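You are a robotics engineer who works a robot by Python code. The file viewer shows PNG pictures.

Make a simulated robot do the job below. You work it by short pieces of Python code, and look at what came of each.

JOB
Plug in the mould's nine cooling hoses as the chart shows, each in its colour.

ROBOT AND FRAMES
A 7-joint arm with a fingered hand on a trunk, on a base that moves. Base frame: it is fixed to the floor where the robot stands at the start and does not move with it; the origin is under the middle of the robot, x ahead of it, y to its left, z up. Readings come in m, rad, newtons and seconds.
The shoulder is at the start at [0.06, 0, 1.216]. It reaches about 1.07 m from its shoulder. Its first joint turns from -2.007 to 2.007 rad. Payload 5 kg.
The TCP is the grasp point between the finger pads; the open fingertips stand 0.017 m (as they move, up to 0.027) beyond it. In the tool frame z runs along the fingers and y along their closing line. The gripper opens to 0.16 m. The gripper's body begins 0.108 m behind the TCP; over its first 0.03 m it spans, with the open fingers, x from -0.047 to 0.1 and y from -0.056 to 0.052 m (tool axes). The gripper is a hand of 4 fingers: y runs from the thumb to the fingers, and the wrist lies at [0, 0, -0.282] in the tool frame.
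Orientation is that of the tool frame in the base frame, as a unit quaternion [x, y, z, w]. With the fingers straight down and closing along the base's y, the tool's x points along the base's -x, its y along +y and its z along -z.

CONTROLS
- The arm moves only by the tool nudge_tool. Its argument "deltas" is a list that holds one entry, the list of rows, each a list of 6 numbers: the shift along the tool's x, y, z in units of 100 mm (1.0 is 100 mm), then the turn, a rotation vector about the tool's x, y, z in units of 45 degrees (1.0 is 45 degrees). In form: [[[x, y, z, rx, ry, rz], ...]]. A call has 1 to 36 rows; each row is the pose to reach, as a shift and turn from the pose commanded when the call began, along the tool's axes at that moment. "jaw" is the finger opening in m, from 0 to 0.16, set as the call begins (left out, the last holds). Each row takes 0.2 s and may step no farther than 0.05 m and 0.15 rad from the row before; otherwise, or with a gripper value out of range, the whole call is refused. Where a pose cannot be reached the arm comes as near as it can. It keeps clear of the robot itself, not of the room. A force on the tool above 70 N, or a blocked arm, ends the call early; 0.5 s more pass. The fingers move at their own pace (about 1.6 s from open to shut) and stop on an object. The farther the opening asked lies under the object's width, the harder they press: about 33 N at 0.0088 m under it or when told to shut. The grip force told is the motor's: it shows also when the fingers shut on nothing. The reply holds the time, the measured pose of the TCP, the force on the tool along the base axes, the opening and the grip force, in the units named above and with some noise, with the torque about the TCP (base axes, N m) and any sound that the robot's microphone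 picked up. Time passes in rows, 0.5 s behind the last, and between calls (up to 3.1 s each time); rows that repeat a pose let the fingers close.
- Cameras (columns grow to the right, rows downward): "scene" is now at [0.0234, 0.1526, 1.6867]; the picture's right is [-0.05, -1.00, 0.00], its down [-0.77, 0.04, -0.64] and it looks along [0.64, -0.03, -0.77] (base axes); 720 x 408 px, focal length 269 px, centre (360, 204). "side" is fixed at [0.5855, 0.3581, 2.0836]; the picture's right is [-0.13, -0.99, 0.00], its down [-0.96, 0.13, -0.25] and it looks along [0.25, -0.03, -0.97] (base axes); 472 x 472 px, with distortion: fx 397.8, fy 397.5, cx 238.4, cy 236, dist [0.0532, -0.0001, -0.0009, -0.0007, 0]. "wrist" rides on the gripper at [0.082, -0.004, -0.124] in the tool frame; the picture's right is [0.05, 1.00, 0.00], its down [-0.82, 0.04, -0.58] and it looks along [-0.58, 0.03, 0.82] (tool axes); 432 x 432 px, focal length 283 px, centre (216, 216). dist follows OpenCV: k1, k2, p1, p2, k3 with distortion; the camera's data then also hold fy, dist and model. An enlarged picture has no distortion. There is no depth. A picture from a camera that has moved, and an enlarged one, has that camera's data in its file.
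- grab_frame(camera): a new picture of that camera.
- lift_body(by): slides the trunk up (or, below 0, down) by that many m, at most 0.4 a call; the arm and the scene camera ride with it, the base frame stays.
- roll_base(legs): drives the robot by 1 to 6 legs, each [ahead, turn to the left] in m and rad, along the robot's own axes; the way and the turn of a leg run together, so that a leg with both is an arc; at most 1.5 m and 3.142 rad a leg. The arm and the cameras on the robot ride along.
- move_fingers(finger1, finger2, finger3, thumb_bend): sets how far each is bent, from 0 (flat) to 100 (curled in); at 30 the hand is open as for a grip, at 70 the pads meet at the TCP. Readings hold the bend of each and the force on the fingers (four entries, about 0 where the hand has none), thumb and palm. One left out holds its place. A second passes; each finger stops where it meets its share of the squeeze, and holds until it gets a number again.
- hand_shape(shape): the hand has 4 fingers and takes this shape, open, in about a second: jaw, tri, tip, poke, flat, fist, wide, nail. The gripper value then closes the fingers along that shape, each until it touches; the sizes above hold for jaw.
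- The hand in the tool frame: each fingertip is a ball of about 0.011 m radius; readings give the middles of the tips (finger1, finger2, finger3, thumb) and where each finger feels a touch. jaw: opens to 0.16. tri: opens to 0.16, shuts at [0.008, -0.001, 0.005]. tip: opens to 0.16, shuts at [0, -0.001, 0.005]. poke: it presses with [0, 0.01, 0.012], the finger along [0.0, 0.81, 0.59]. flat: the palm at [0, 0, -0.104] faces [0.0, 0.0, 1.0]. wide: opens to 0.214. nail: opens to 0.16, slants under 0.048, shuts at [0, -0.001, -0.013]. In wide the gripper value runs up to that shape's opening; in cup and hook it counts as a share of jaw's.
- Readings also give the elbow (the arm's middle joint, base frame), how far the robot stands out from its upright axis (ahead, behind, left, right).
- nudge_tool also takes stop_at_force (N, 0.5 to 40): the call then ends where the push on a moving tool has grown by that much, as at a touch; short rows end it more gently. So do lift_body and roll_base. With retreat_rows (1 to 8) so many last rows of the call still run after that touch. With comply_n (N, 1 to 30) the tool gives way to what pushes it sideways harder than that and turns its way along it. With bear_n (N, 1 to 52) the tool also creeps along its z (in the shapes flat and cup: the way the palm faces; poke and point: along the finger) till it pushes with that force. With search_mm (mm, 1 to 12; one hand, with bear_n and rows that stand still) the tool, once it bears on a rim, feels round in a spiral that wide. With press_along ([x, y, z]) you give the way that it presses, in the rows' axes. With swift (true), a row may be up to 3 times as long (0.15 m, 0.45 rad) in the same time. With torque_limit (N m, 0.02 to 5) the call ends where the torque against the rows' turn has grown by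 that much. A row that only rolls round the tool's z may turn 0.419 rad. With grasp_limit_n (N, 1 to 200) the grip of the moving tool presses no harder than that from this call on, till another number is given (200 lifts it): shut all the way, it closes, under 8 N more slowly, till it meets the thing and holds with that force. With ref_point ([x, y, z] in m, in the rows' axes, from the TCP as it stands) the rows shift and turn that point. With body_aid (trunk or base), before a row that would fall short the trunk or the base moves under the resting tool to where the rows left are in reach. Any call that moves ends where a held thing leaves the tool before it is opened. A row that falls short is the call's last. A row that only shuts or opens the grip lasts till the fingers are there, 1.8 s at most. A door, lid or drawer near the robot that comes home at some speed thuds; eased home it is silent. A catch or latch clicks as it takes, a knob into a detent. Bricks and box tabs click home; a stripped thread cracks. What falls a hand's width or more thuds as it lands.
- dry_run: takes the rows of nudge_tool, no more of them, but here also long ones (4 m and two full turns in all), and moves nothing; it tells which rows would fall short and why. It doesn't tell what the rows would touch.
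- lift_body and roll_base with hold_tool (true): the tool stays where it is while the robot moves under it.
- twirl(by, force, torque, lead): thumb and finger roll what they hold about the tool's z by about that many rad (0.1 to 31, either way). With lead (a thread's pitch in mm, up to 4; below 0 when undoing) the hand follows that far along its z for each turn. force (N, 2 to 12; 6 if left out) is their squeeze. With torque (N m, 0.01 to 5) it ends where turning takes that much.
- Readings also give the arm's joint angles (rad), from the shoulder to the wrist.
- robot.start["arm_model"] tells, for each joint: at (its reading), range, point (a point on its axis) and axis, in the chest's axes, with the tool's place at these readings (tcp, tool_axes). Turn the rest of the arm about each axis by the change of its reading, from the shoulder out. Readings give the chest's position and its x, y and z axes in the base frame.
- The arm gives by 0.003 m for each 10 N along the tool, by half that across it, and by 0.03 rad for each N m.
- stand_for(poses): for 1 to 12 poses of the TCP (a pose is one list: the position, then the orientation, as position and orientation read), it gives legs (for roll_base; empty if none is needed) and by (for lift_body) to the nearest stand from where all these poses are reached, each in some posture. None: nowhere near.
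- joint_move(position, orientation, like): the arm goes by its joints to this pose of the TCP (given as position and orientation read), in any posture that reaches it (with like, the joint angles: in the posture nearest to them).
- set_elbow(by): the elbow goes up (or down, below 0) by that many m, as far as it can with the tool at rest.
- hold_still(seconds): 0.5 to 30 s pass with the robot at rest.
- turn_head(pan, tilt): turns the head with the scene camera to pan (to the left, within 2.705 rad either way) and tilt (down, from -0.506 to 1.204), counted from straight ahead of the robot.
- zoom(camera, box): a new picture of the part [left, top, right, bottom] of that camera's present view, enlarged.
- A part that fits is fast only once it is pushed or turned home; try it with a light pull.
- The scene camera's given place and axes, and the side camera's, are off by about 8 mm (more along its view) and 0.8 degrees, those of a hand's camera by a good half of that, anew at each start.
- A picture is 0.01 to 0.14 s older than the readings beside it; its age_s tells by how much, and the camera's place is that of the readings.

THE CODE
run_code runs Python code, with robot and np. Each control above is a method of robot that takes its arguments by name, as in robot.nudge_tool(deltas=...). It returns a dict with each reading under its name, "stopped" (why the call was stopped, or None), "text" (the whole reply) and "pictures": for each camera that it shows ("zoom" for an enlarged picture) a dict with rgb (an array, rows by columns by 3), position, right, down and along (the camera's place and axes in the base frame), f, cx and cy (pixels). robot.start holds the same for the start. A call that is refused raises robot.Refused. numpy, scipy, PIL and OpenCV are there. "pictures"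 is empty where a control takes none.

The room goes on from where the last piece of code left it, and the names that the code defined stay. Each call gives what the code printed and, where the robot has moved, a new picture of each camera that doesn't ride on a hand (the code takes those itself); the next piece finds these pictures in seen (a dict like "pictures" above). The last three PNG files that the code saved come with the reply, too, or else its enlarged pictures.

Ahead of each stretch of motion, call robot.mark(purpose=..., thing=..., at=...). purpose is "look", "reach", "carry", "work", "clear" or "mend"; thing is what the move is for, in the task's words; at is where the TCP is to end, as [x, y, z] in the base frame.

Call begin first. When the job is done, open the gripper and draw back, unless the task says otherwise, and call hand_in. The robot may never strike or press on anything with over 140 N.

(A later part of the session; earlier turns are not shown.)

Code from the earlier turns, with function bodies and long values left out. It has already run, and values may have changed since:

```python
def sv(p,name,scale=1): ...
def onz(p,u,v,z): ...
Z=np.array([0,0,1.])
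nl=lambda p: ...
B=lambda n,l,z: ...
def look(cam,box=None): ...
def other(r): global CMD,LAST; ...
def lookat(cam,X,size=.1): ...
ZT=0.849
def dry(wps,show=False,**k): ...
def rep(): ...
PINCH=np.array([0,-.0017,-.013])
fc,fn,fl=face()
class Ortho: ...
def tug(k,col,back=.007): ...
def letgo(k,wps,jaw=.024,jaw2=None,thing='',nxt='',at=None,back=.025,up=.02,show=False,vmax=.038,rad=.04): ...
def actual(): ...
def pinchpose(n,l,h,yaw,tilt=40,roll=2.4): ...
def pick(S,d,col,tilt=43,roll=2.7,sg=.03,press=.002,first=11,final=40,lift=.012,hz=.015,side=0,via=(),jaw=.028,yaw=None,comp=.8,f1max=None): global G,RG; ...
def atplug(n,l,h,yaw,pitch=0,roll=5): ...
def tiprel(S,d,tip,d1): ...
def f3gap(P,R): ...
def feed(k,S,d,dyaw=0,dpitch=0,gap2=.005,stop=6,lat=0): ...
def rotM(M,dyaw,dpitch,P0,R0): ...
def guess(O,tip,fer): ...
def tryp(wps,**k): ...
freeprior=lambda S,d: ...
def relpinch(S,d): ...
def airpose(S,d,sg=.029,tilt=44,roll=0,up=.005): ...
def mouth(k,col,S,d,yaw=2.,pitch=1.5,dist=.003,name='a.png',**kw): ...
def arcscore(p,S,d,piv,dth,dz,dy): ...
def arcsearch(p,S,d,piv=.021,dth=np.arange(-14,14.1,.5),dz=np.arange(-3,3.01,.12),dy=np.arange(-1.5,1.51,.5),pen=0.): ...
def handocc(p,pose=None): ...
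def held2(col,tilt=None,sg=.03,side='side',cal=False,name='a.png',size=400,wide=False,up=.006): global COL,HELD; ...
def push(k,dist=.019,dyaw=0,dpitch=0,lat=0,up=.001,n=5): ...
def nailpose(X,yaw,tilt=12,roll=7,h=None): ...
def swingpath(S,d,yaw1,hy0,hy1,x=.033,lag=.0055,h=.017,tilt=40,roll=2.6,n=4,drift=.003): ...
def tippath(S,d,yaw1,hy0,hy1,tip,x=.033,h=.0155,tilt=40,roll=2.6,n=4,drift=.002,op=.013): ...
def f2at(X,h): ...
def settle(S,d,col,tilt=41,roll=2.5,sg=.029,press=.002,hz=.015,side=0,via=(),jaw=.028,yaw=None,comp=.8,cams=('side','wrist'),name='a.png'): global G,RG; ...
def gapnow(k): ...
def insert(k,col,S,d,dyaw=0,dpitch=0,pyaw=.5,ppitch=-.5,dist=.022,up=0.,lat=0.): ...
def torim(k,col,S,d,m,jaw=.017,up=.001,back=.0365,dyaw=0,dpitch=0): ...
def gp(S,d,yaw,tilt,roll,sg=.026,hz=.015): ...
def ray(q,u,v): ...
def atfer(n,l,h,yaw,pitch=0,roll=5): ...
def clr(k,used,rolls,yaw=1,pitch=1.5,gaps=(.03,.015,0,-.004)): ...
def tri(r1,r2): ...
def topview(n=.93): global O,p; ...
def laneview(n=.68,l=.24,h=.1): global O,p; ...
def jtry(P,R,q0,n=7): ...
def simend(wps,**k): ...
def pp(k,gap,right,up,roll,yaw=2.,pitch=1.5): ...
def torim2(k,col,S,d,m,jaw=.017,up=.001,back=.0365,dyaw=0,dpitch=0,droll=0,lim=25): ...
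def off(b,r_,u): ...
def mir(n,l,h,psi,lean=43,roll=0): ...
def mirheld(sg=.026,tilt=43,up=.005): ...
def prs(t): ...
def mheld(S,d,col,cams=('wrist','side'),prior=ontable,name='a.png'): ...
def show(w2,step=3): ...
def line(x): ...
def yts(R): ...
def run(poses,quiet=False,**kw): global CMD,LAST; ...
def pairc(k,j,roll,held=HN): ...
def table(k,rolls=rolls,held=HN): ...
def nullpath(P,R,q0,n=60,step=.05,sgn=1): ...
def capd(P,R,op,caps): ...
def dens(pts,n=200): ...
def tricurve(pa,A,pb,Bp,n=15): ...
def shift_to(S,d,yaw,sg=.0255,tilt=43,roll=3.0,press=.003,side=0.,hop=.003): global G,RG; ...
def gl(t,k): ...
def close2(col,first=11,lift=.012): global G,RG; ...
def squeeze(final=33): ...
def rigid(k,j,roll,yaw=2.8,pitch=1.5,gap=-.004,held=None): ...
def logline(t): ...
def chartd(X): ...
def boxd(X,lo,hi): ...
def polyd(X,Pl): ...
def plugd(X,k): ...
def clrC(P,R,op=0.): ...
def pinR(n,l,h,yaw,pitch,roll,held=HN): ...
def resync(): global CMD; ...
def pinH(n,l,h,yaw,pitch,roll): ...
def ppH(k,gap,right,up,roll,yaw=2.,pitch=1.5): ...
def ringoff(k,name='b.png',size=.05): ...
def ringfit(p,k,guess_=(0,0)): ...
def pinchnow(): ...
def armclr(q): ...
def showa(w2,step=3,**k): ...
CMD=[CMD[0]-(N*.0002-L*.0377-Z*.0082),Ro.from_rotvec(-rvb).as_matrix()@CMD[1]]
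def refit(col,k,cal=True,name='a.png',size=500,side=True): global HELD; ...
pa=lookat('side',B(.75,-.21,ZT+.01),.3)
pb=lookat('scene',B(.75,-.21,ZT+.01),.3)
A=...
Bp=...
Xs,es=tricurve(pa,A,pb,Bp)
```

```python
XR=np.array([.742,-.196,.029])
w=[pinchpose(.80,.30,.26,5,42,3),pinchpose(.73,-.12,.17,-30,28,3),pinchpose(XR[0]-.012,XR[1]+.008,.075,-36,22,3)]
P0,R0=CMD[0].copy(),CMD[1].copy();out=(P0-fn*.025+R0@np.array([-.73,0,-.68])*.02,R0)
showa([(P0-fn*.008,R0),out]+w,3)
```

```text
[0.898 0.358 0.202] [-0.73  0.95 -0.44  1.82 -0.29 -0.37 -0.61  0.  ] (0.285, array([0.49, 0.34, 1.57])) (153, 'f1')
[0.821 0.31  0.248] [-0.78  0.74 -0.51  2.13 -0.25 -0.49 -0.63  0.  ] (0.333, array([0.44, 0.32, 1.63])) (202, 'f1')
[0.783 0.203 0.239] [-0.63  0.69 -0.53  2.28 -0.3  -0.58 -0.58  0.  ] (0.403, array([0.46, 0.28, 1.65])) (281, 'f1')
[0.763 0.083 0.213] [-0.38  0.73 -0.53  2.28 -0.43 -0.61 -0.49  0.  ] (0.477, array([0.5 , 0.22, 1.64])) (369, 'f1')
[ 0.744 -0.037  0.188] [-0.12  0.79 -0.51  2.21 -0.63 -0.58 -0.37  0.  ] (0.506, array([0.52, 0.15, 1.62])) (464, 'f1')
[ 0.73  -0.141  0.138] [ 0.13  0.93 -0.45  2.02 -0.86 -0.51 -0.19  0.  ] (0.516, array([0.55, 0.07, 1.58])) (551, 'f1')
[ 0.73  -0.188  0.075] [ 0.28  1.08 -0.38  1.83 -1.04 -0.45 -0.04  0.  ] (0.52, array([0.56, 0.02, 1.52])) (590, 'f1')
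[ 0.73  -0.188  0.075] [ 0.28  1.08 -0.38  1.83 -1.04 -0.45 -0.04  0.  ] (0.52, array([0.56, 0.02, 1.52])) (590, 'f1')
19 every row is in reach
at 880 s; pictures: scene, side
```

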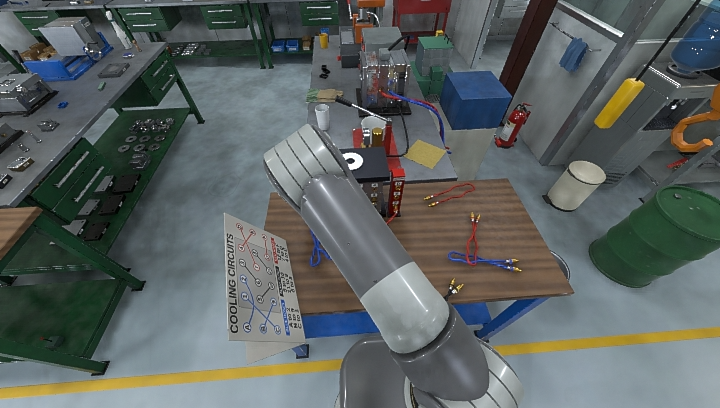

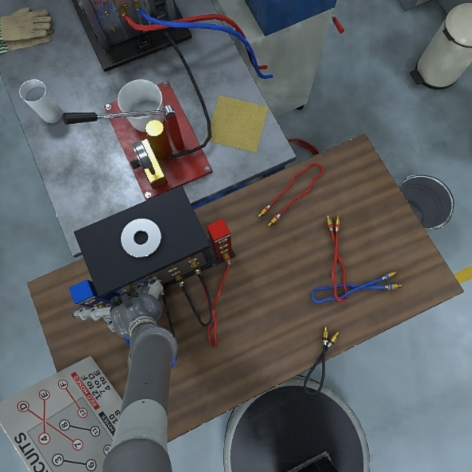

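```python
r=letgo('1',w,jaw=.024,thing='blue plug in port 1',nxt='red hose hooked in the blue one',at=pinchpose(*XR,-36,22,3)[0]);rep();resync()
sv(look('wrist'),'a.png',2);sv(lookat('side',B(.8,.33,ZT+.1),.42),'b.png',1.6)
```

```text
t 885.6 nl [ 0.7372 -0.1874  0.9124] err [1.4727 0.9832 0.1983] F [-0.5 -0.8 -0.3] T [-0.03 -0.   -0.03] gap 0.0242 grip 0.0 q [ 0.27  1.09 -0.39  1.83 -1.03 -0.46 -0.03]  
 pinch z 0.9234 ff [0.0, 0.1, 0.0, 0.0, 0.0, 0.0] touch None tips [[29.8, 122.6, -13.4], [0.0, 22.8, -12.1], [-29.8, 124.2, -14.3], [0.1, -23.9, -13.8]]
resync [ 1.2  1.5 -0.6] [ 0.2  -0.13  0.13]
at 886 s; pictures: scene, side, a.png, b.png
```

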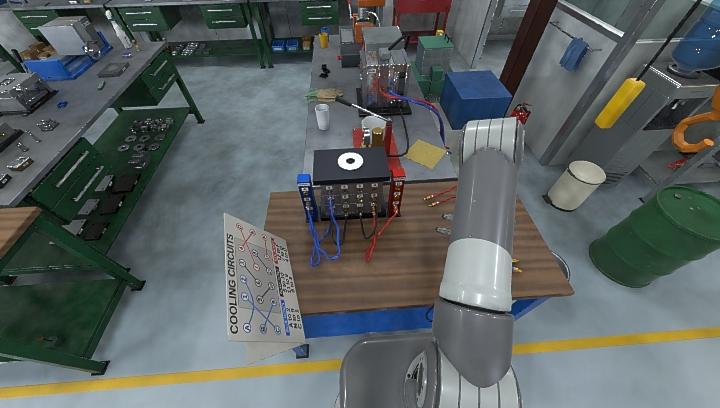

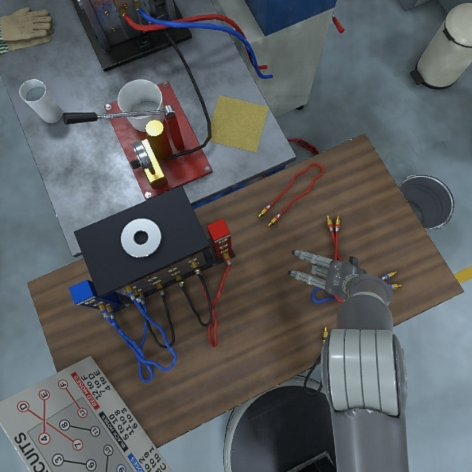

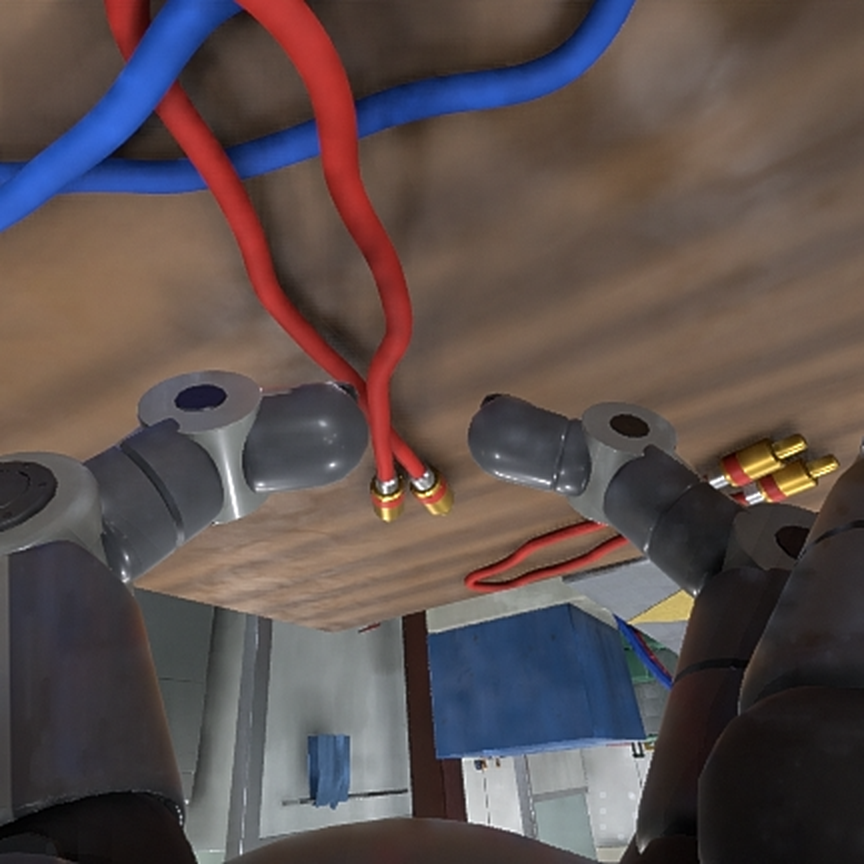

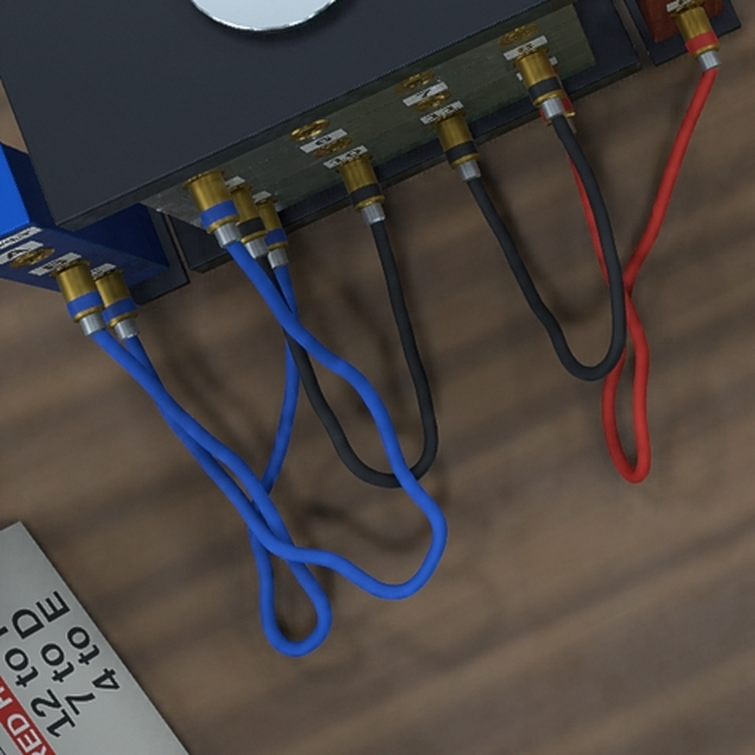

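```python
pw=look('wrist')
for a,b in [((497,136),(388,478)),((484,440),(378,378)),((468,482),(390,352)),((456,520),(397,322)),((461,610),(376,250)),((481,680),(343,178)),((570,520),(270,295))]:
    X,e=tri(ray(pa,a[0]/2-.25,a[1]/2-.25),ray(pw,b[0]/2-.25,b[1]/2-.25));print((nl(X)-[0,0,ZT]).round(4),round(e*1e3,1))
```

```text
[ 0.8433 -0.2693  0.0125] 0.5
[ 0.7562 -0.2118  0.0295] 0.2
[ 0.7467 -0.2004  0.0306] 0.0
[ 0.7378 -0.1915  0.0297] 0.0
[ 0.7123 -0.1796  0.031 ] 1.4
[ 0.6908 -0.1733  0.0335] 0.2
[ 0.7235 -0.2307  0.0064] 0.2
at 886 s; pictures: none, as the robot has not moved
```

```python
G,RG=pinchpose(.7435,-.197,.029,-43,20,2)
r=run(dry([(G+Z*.02,RG),(G,RG)],vmax=.018,rad=.01));rep()
sv(look('wrist',[110,110,310,310]),'a.png',1.5)
P,R=actual();print(nl(P+R@PINCH)-[0,0,ZT])
pw=look('wrist')
```

```text
t 887.0 nl [ 0.7481 -0.1981  0.8653] err [-0.5695 -0.1641 -0.6889] F [-1.  -0.1 -0.7] T [ 0.03  0.02 -0.01] gap 0.0242 grip 0.1 q [ 0.3   1.2  -0.33  1.69 -1.13 -0.33  0.12]  
 pinch z 0.8762 ff [0.0, 0.0, 0.0, 0.1, 0.0, 0.0] touch None tips [[29.8, 122.6, -13.4], [0.0, 22.8, -12.1], [-29.8, 124.2, -14.3], [0.1, -23.9, -13.8]]
[ 0.7431 -0.1973  0.0276]
at 887 s; pictures: scene, side, a.png
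```

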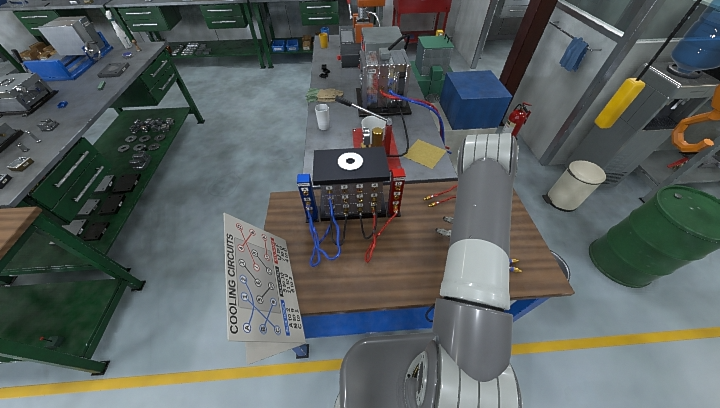

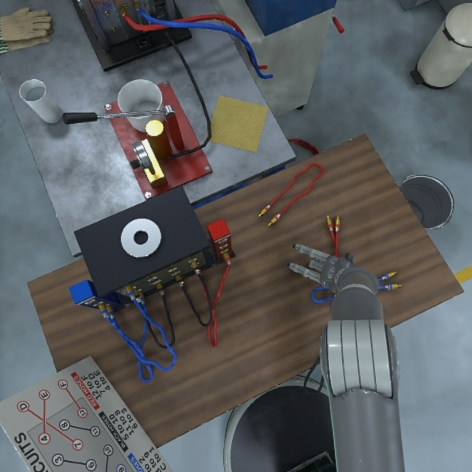

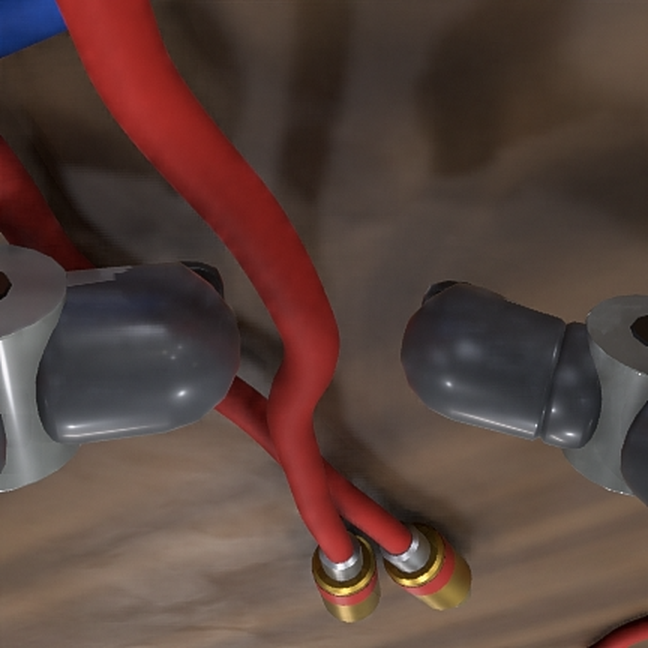

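```python
robot.mark(purpose='carry',thing='red hose, lifted off the blue one',at=pinchpose(.76,-.13,.03,-15,20,2)[0].tolist())
G=CMD[0]+Z*.002
r=run([(G,RG)]*7,jaw=0.0,grasp_limit_n=14);rep();print(r['bend'])
sv(look('wrist',[110,110,310,310]),'a.png',1.5)
```

```text
t 888.8 nl [ 0.7496 -0.1986  0.8665] err [ 0.9522 -0.6585 -1.4889] F [ 0.6 -0.6 -0.4] T [0.   0.01 0.  ] gap 0.0026 grip 14.2 q [ 0.3   1.19 -0.33  1.7  -1.13 -0.32  0.12]  
 pinch z 0.8784 ff [0.1, 0.0, 0.0, 0.0, 0.1, 0.0] touch None tips [[30.0, 108.5, -2.3], [1.1, 11.5, -11.8], [-30.5, 113.1, -4.9], [-0.2, -14.8, -14.2]]
[13.0, 74.0, 12.0, 60.0]
at 889 s; pictures: scene, side, a.png
```

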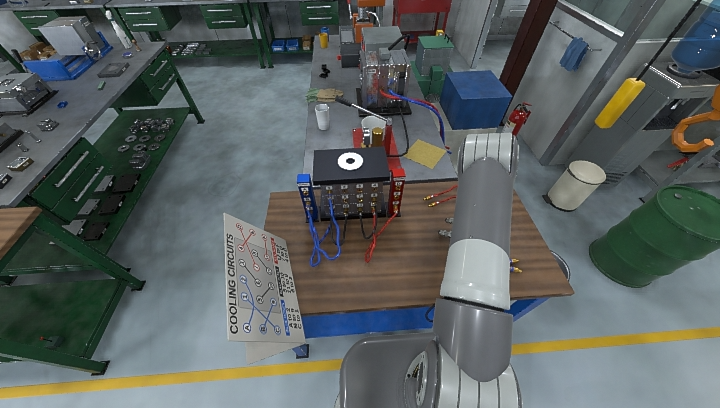

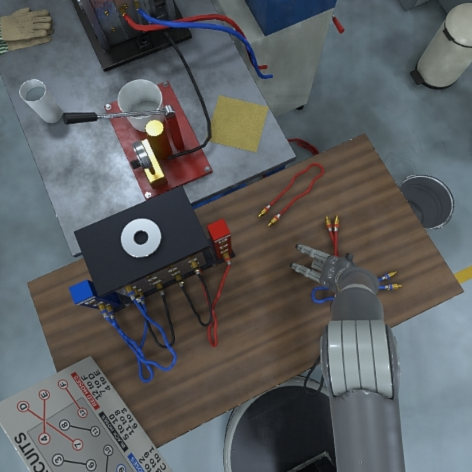

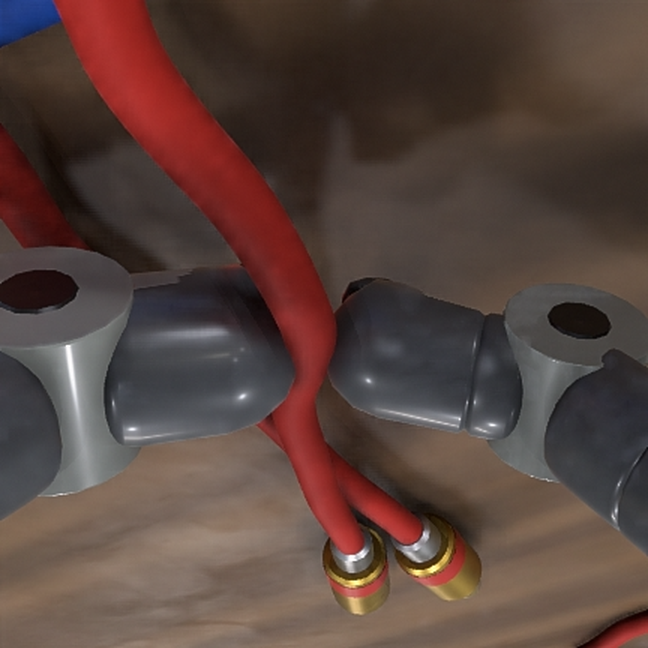

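```python
r=other(robot.move_fingers(finger1=0,finger3=0));rep()
w=[pinchpose(.745,-.197,.10,-40,16,2),pinchpose(.725,-.195,.19,-35,12,2)]
r=run(dry(w,vmax=.022));rep()
sv(look('wrist'),'a.png',1.8);sv(lookat('side',B(.72,-.21,ZT+.08),.42),'b.png',1.6);sv(lookat('scene',B(.72,-.21,ZT+.08),.5),'c.png',1.3)
```

```text
pinch z 0.8784 ff [0.0, 0.0, 0.1, 0.0, 0.0, 0.1] touch None tips [[30.1, 118.2, -9.3], [1.1, 11.5, -11.8], [-29.7, 126.5, -16.9], [-0.2, -14.8, -14.2]]
t 892.3 nl [ 0.7294 -0.1935  1.0253] err [ 0.5666  0.7033 -1.1939] F [ 0.1  0.8 -1.1] T [0.03 0.01 0.01] gap 0.132 grip 0.1 q [ 0.18  0.89 -0.55  1.79 -1.91 -0.65  0.9 ]  
 pinch z 1.0389 ff [0.1, 0.0, 0.0, 0.0, 0.0, 0.0] touch None tips [[29.8, 128.1, -17.7], [1.1, 11.5, -11.8], [-30.0, 126.1, -15.8], [-0.2, -14.8, -14.2]]
at 894 s; pictures: scene, side, a.png, b.png, c.png
```

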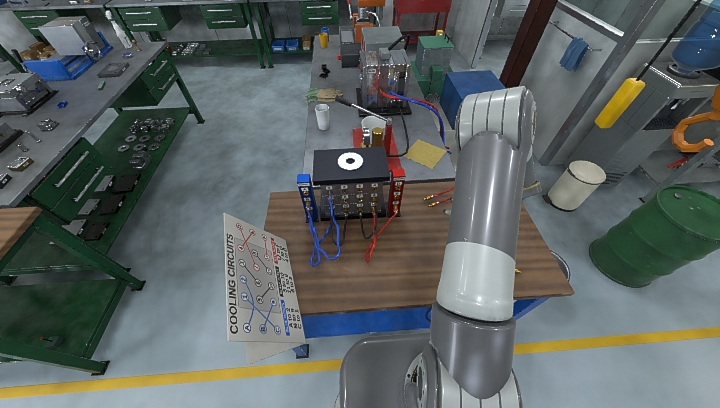

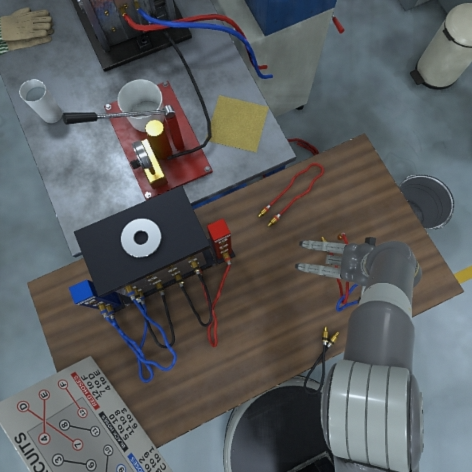

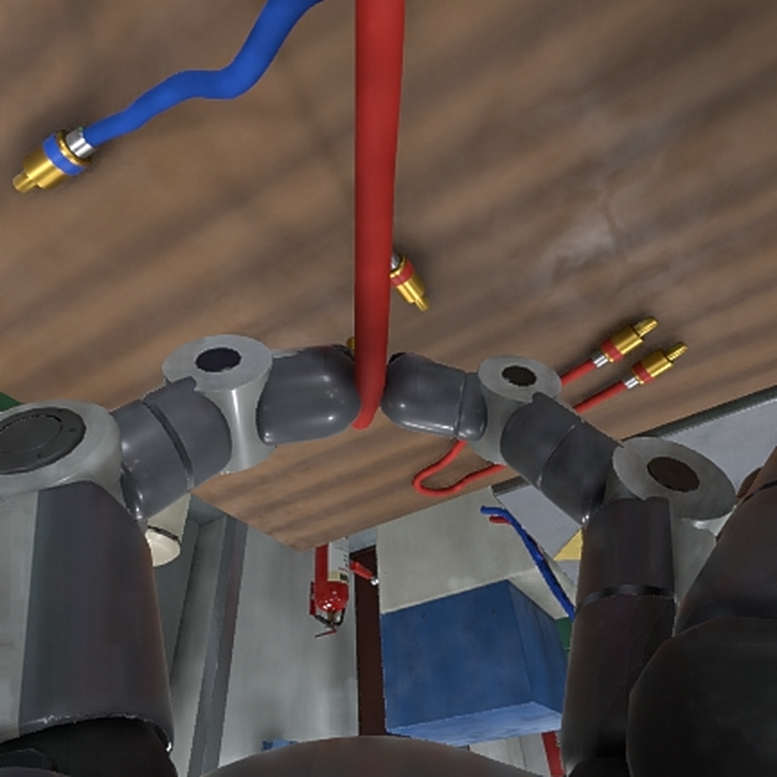

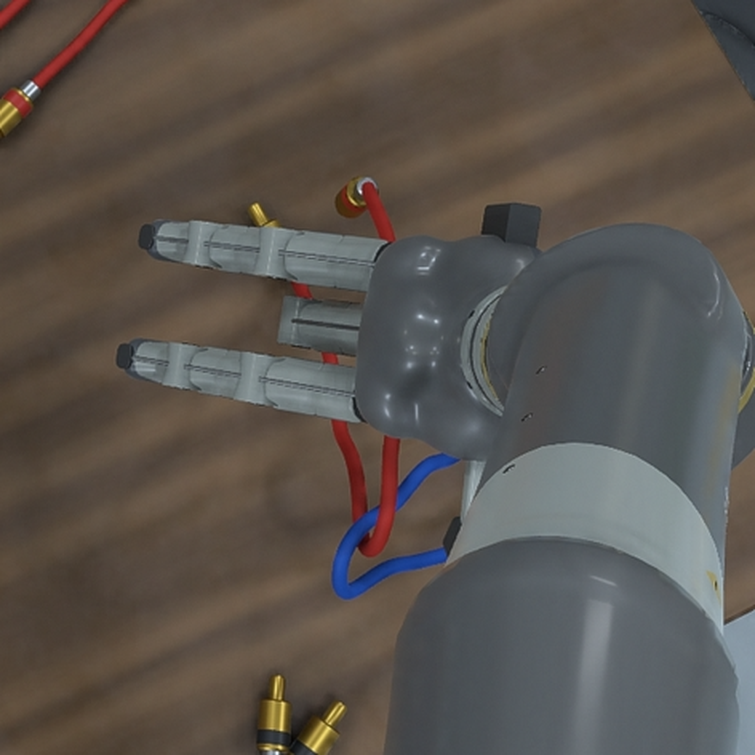

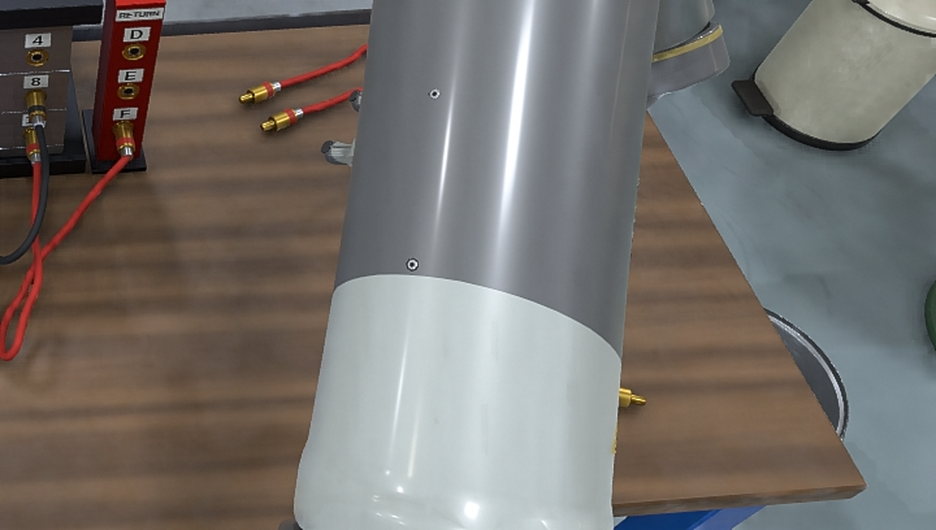

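```python
w=[pinchpose(.735,-.195,.30,-30,12,2)]
r=run(dry(w,vmax=.02));rep()
sv(look('wrist'),'a.png',1.8);sv(lookat('side',B(.70,-.21,ZT+.12),.42),'b.png',1.6);sv(lookat('scene',B(.72,-.21,ZT+.12),.5),'c.png',1.3)
```

```text
t 896.4 nl [ 0.7408 -0.1952  1.1366] err [ 2.0825 -1.3447  0.1061] F [-0.7 -0.6 -1.6] T [ 0.01 -0.03 -0.01] gap 0.1321 grip 0.1 q [ 0.1   0.72 -0.67  1.76 -2.07 -0.86  1.08]  
 pinch z 1.1476 ff [0.0, 0.1, 0.1, 0.0, 0.0, 0.0] touch None tips [[29.8, 128.1, -17.7], [1.1, 11.5, -11.8], [-30.0, 126.1, -15.8], [-0.2, -14.8, -14.2]]
at 898 s; pictures: scene, side, a.png, b.png, c.png
```

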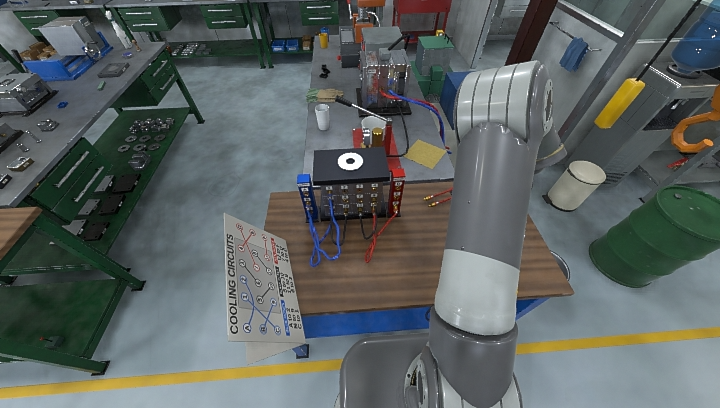

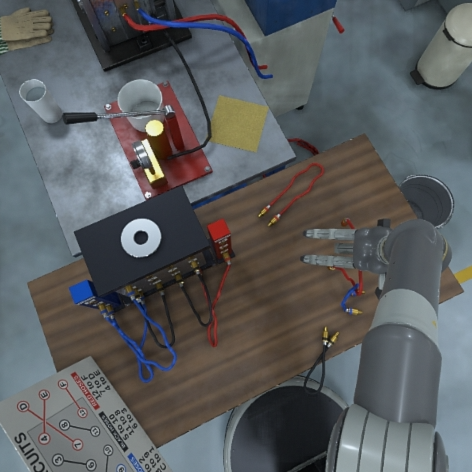

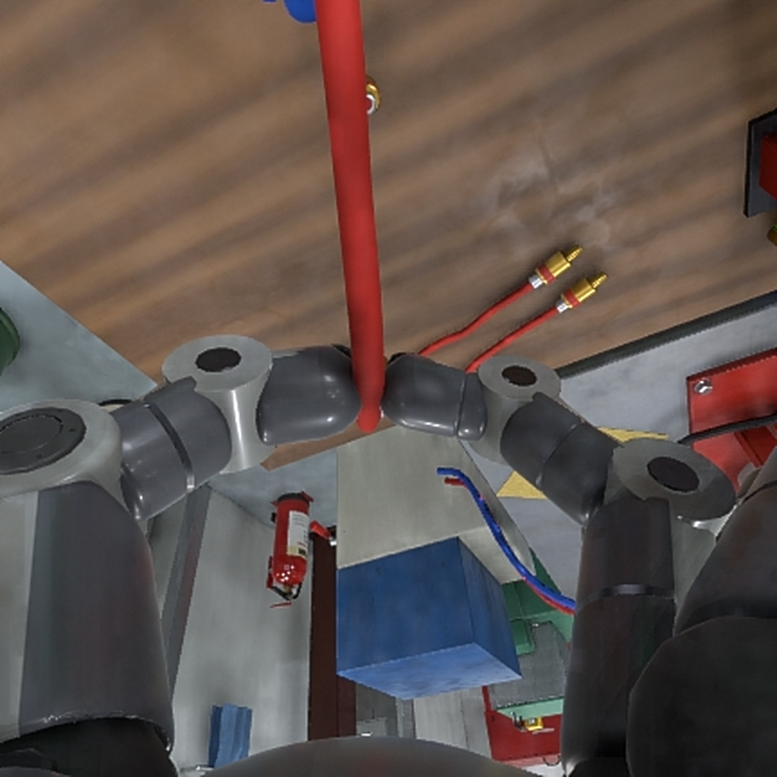

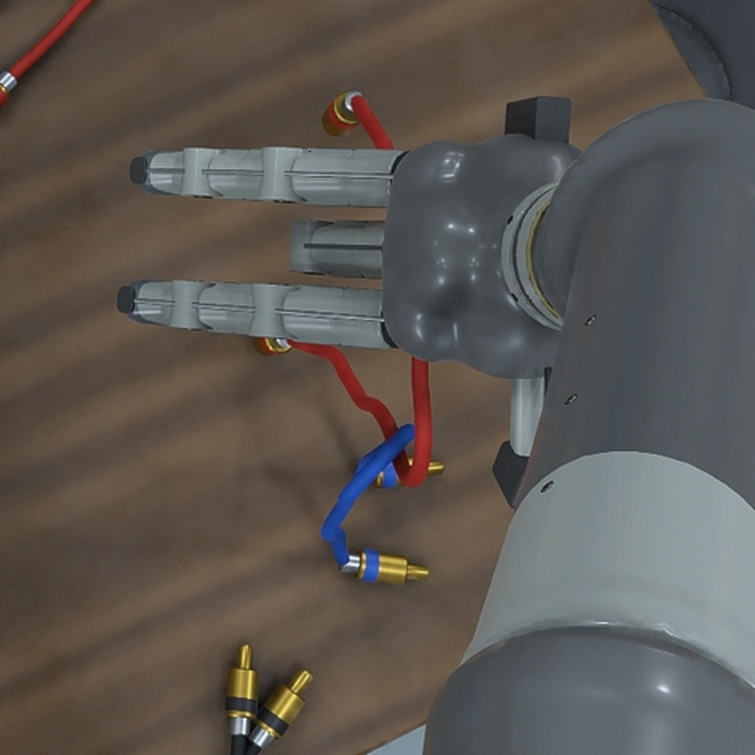

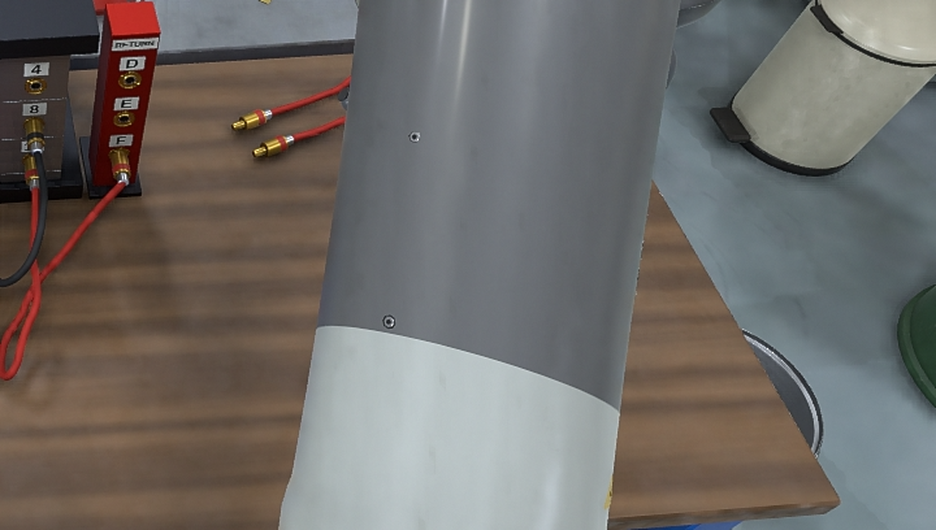

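```python
P,R=actual();hk=nl(P+R@np.array([.12,-.02,.045]))-[0,0,ZT];print(hk)
def hookpose(n,l,h,yaw,lean):
    dz=np.interp(lean,[-35,-15,12],[-.025,.025,.08]);dx=np.interp(lean,[-35,-15,12],[.115,.12,.107])
    return pinchpose(n+dx*np.cos(np.radians(yaw)),l+dx*np.sin(np.radians(yaw)),h+dz,yaw,lean,2)
w1=[hookpose(.645,-.18,.235,20,0),hookpose(.645,-.20,.25,70,-15)]
w2=[hookpose(.65,-.32,.255,75,-22),hookpose(.67,-.46,.30,75,-28)]
showa(w1+w2,2)
```

```text
[ 0.639  -0.1538  0.2162]
[ 0.736 -0.193  0.3  ] [ 0.11  0.72 -0.66  1.76 -2.08 -0.88  1.05  0.  ] (0.525, array([0.5 , 0.08, 1.64])) (653, 'f1')
[ 0.739 -0.181  0.298] [ 0.12  0.74 -0.63  1.71 -2.12 -0.95  0.96  0.  ] (0.525, array([0.5 , 0.08, 1.64])) (634, 'f1')
[ 0.744 -0.166  0.295] [ 0.13  0.76 -0.6   1.65 -2.18 -1.05  0.85  0.  ] (0.524, array([0.51, 0.07, 1.63])) (617, 'f1')
[ 0.748 -0.151  0.292] [ 0.13  0.79 -0.57  1.58 -2.25 -1.14  0.74  0.  ] (0.523, array([0.52, 0.07, 1.62])) (607, 'f1')
[ 0.743 -0.136  0.289] [ 0.09  0.8  -0.56  1.57 -2.33 -1.17  0.61  0.  ] (0.52, array([0.52, 0.08, 1.62])) (589, 'f3')
[ 0.726 -0.121  0.285] [ 0.02  0.78 -0.57  1.64 -2.45 -1.11  0.45  0.  ] (0.517, array([0.52, 0.11, 1.63])) (571, 'f3')
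[ 0.708 -0.105  0.28 ] [-0.06  0.75 -0.58  1.73 -2.58 -1.03  0.3   0.  ] (0.513, array([0.51, 0.13, 1.63])) (560, 'f3')
[ 0.691 -0.1    0.275] [-0.13  0.73 -0.59  1.81 -2.71 -0.94  0.16  0.  ] (0.511, array([0.51, 0.15, 1.64])) (562, 'f3')
[ 0.683 -0.153  0.268] [-0.09  0.77 -0.62  1.79 -2.8  -0.86  0.03  0.  ] (0.51, array([0.52, 0.14, 1.63])) (611, 'f3')
[ 0.685 -0.233  0.27 ] [ 0.02  0.85 -0.64  1.68 -2.85 -0.84 -0.06  0.  ] (0.512, array([0.54, 0.1 , 1.61])) (685, 'f3')
[ 0.695 -0.31   0.285] [ 0.13  0.92 -0.65  1.51 -2.85 -0.9  -0.1   0.  ] (0.517, array([0.55, 0.07, 1.58])) (762, 'f3')
[ 0.7   -0.347  0.292] [ 0.18  0.96 -0.66  1.41 -2.85 -0.93 -0.11  0.  ] (0.519, array([0.55, 0.05, 1.57])) (800, 'f3')
[ 0.7   -0.347  0.292] [ 0.18  0.96 -0.66  1.41 -2.85 -0.93 -0.11  0.  ] (0.519, array([0.55, 0.05, 1.57])) (800, 'f3')
23 every row is in reach
at 898 s; pictures: scene, side
```

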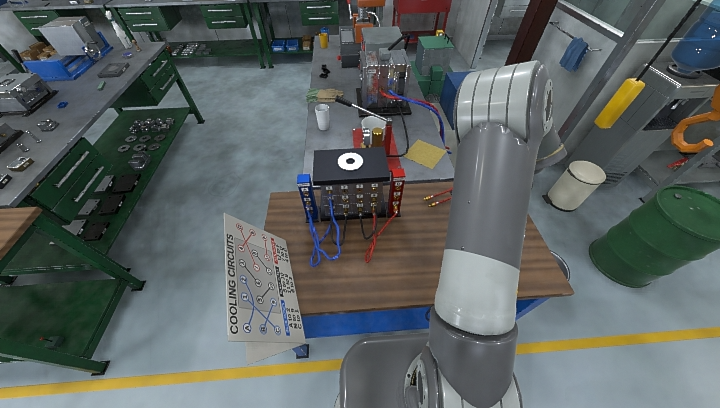

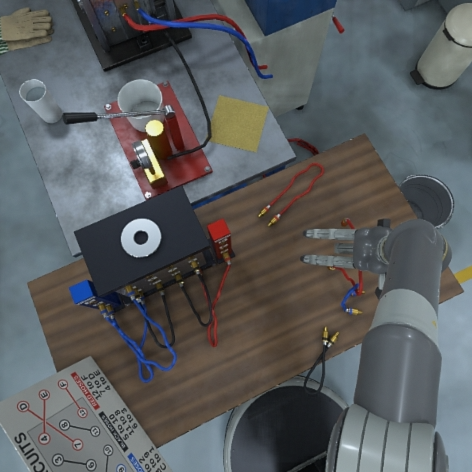

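```python
r=run(dry(w1,vmax=.022,wmax=.11));rep()
sv(look('wrist'),'a.png',1.8);sv(lookat('side',B(.67,-.2,ZT+.12),.42),'b.png',1.6);sv(lookat('scene',B(.67,-.2,ZT+.12),.5),'c.png',1.3)
```

```text
t 902.3 nl [ 0.6838 -0.0897  1.1106] err [ 1.65   -0.3261 -1.0512] F [-0.1  0.3 -1.9] T [-0.04  0.    0.  ] gap 0.132 grip 0.1 q [-0.32  0.8  -0.81  1.84 -2.49 -0.96 -0.04]  
 pinch z 1.1233 ff [0.0, 0.1, 0.1, 0.0, 0.0, 0.0] touch None tips [[29.8, 128.1, -17.7], [1.1, 11.5, -11.8], [-30.0, 126.1, -15.8], [-0.2, -14.8, -14.2]]
at 904 s; pictures: scene, side, a.png, b.png, c.png
```

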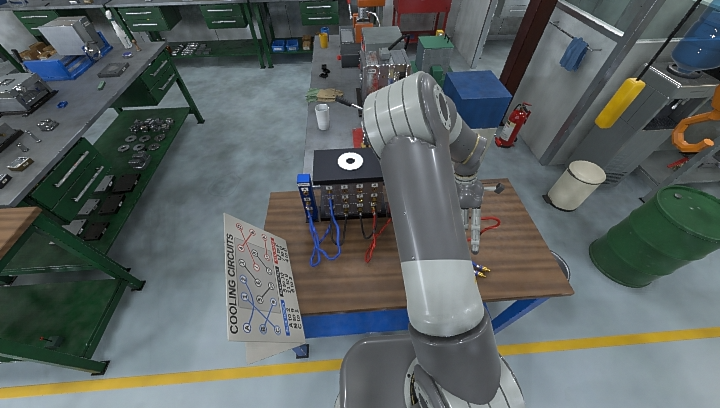

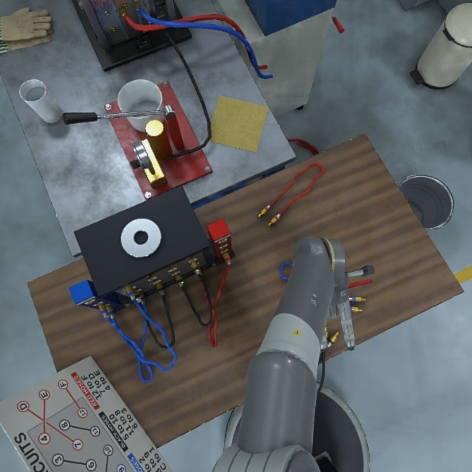

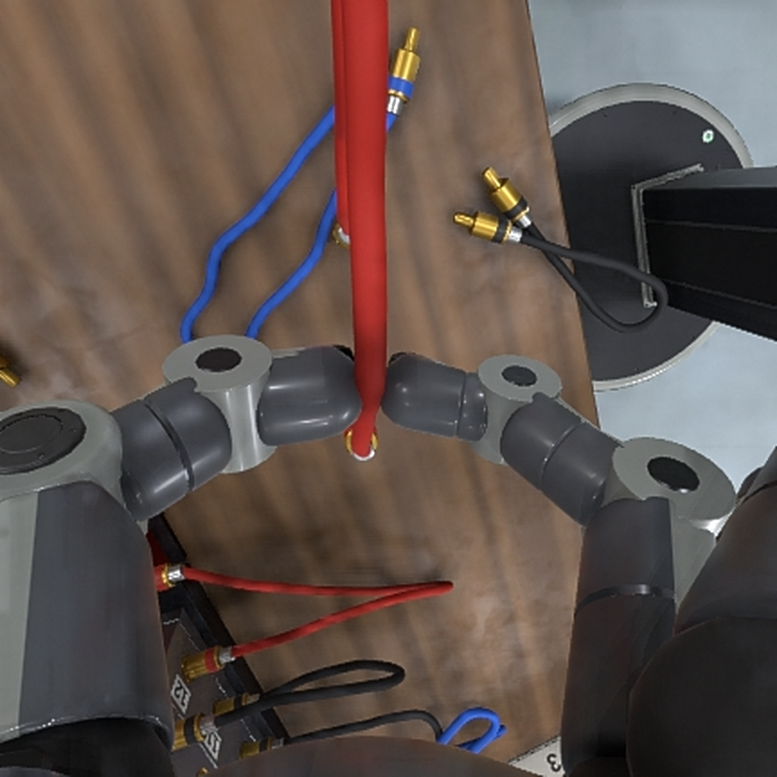

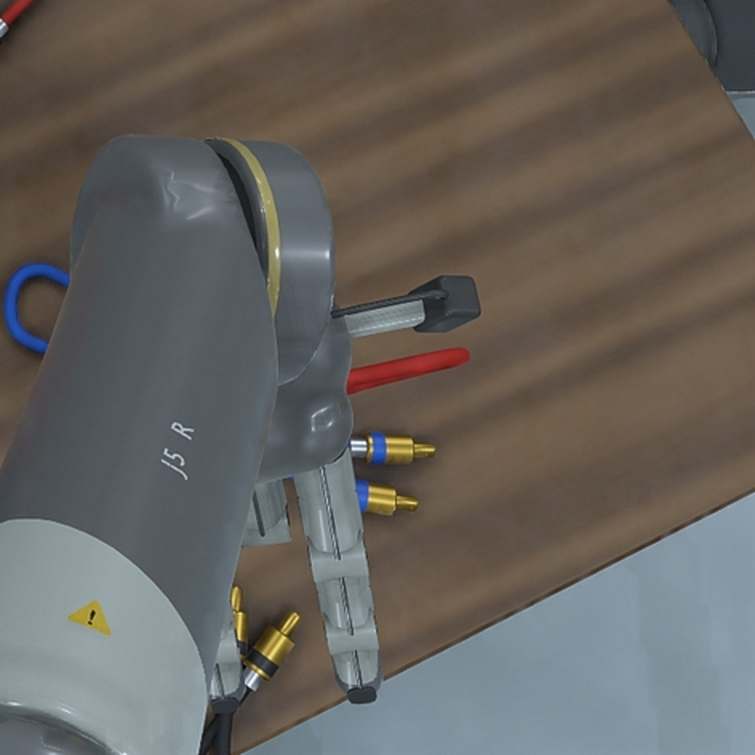

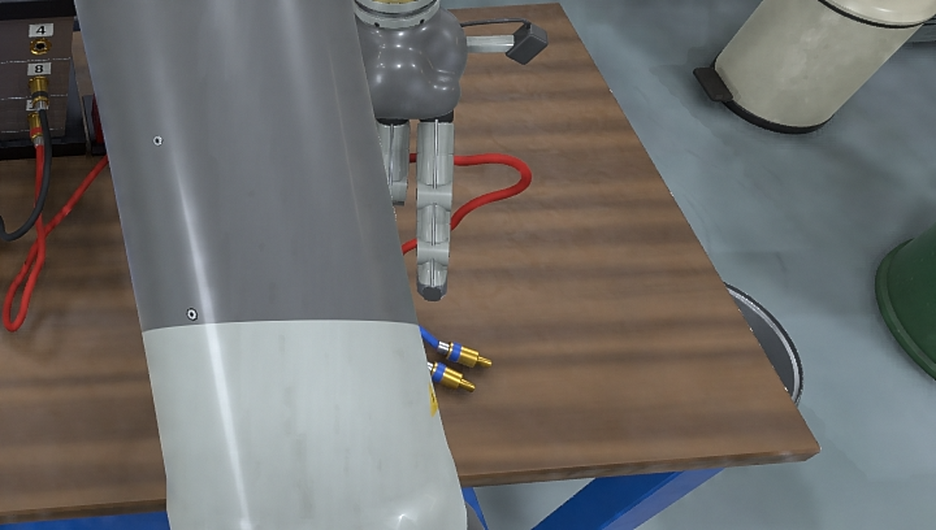

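```python
pz=look('wrist',[150,90,250,290]);sv(pz,'a.png',2);print(pz['rgb'].shape,pz['f'],pz['cx'],pz['cy'])
pw=look('wrist');P,R=actual()
for uv,dep in (((201,246),.252),((189,130),.32)):
    o,v=ray(pw,*uv);X=o+v*dep/(v@pw['along']);print((nl(X)-[0,0,ZT]).round(3),(R.T@(X-P)).round(3))
print(nl(P+R@PINCH)-[0,0,ZT])
for uv in ((402,70),(395,100),(250,335),(188,335)):
    print(nl(onz(pw,uv[0]/1.8,uv[1]/1.8,ZT+.008)).round(3))
```

```text
(432, 432, 3) 610.4 250.6 272.2
[ 0.706 -0.023  0.175] [-0.089 -0.004  0.066]
[ 0.683 -0.113  0.066] [-0.029 -0.026  0.193]
[ 0.6885 -0.0869  0.2741]
[ 0.609 -0.196  0.857]
[ 0.619 -0.18   0.857]
[ 0.775 -0.059  0.857]
[ 0.819 -0.075  0.857]
at 908 s; pictures: a.png
```

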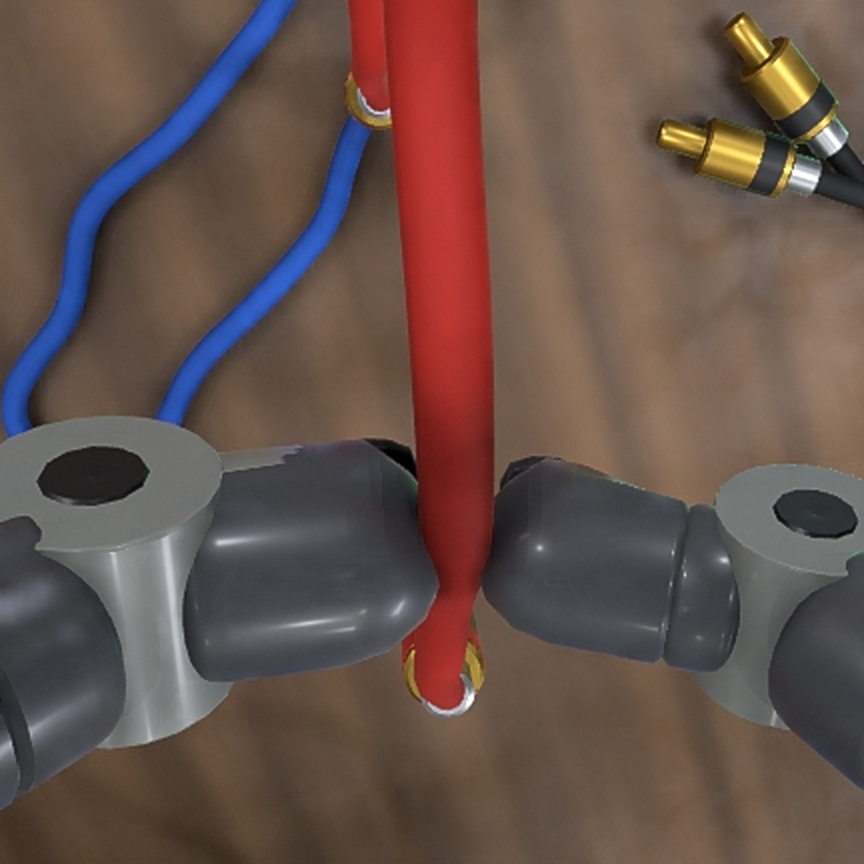

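```python
w=[pinchpose(.70,-.10,.335,65,-10,2),pinchpose(.82,-.16,.34,48,5,2),pinchpose(.90,-.195,.31,33,14,2)]
showa(w,3)
r=run(dry(w,vmax=.026,wmax=.1,acc=.008));rep()
sv(look('wrist'),'a.png',1.8);sv(lookat('side',B(.84,-.2,ZT+.12),.42),'b.png',1.6);sv(lookat('scene',B(.84,-.2,ZT+.12),.5),'c.png',1.3)
```

```text
[ 0.689 -0.09   0.286] [-0.31  0.78 -0.82  1.84 -2.48 -0.99 -0.03  0.  ] (0.497, array([0.51, 0.19, 1.63])) (562, 'f3')
[ 0.742 -0.121  0.337] [-0.11  0.78 -0.76  1.58 -2.3  -1.28  0.11  0.  ] (0.509, array([0.52, 0.14, 1.63])) (616, 'f3')
[ 0.843 -0.17   0.331] [ 0.19  0.98 -0.61  1.12 -2.02 -1.52  0.41  0.  ] (0.519, array([0.55, 0.04, 1.56])) (668, 'f3')
[ 0.9   -0.195  0.31 ] [ 0.31  1.13 -0.54  0.86 -1.91 -1.54  0.61  0.  ] (0.523, array([ 0.56, -0.  ,  1.51])) (690, 'f3')
[ 0.9   -0.195  0.31 ] [ 0.31  1.13 -0.54  0.86 -1.91 -1.54  0.61  0.  ] (0.523, array([ 0.56, -0.  ,  1.51])) (690, 'f3')
10 every row is in reach
t 914.5 nl [ 0.904 -0.191  1.144] err [ 2.977  -0.1193 -2.595 ] F [ 0.5  0.5 -1.6] T [-0.03  0.02 -0.03] gap 0.132 grip 0.1 q [ 0.31  1.14 -0.55  0.83 -1.89 -1.56  0.63]  
 pinch z 1.1576 ff [0.0, 0.0, 0.1, 0.1, 0.0, 0.0] touch None tips [[29.8, 128.1, -17.7], [1.1, 11.5, -11.8], [-30.0, 126.1, -15.8], [-0.2, -14.8, -14.2]]
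at 916 s; pictures: scene, side, a.png, b.png, c.png
```

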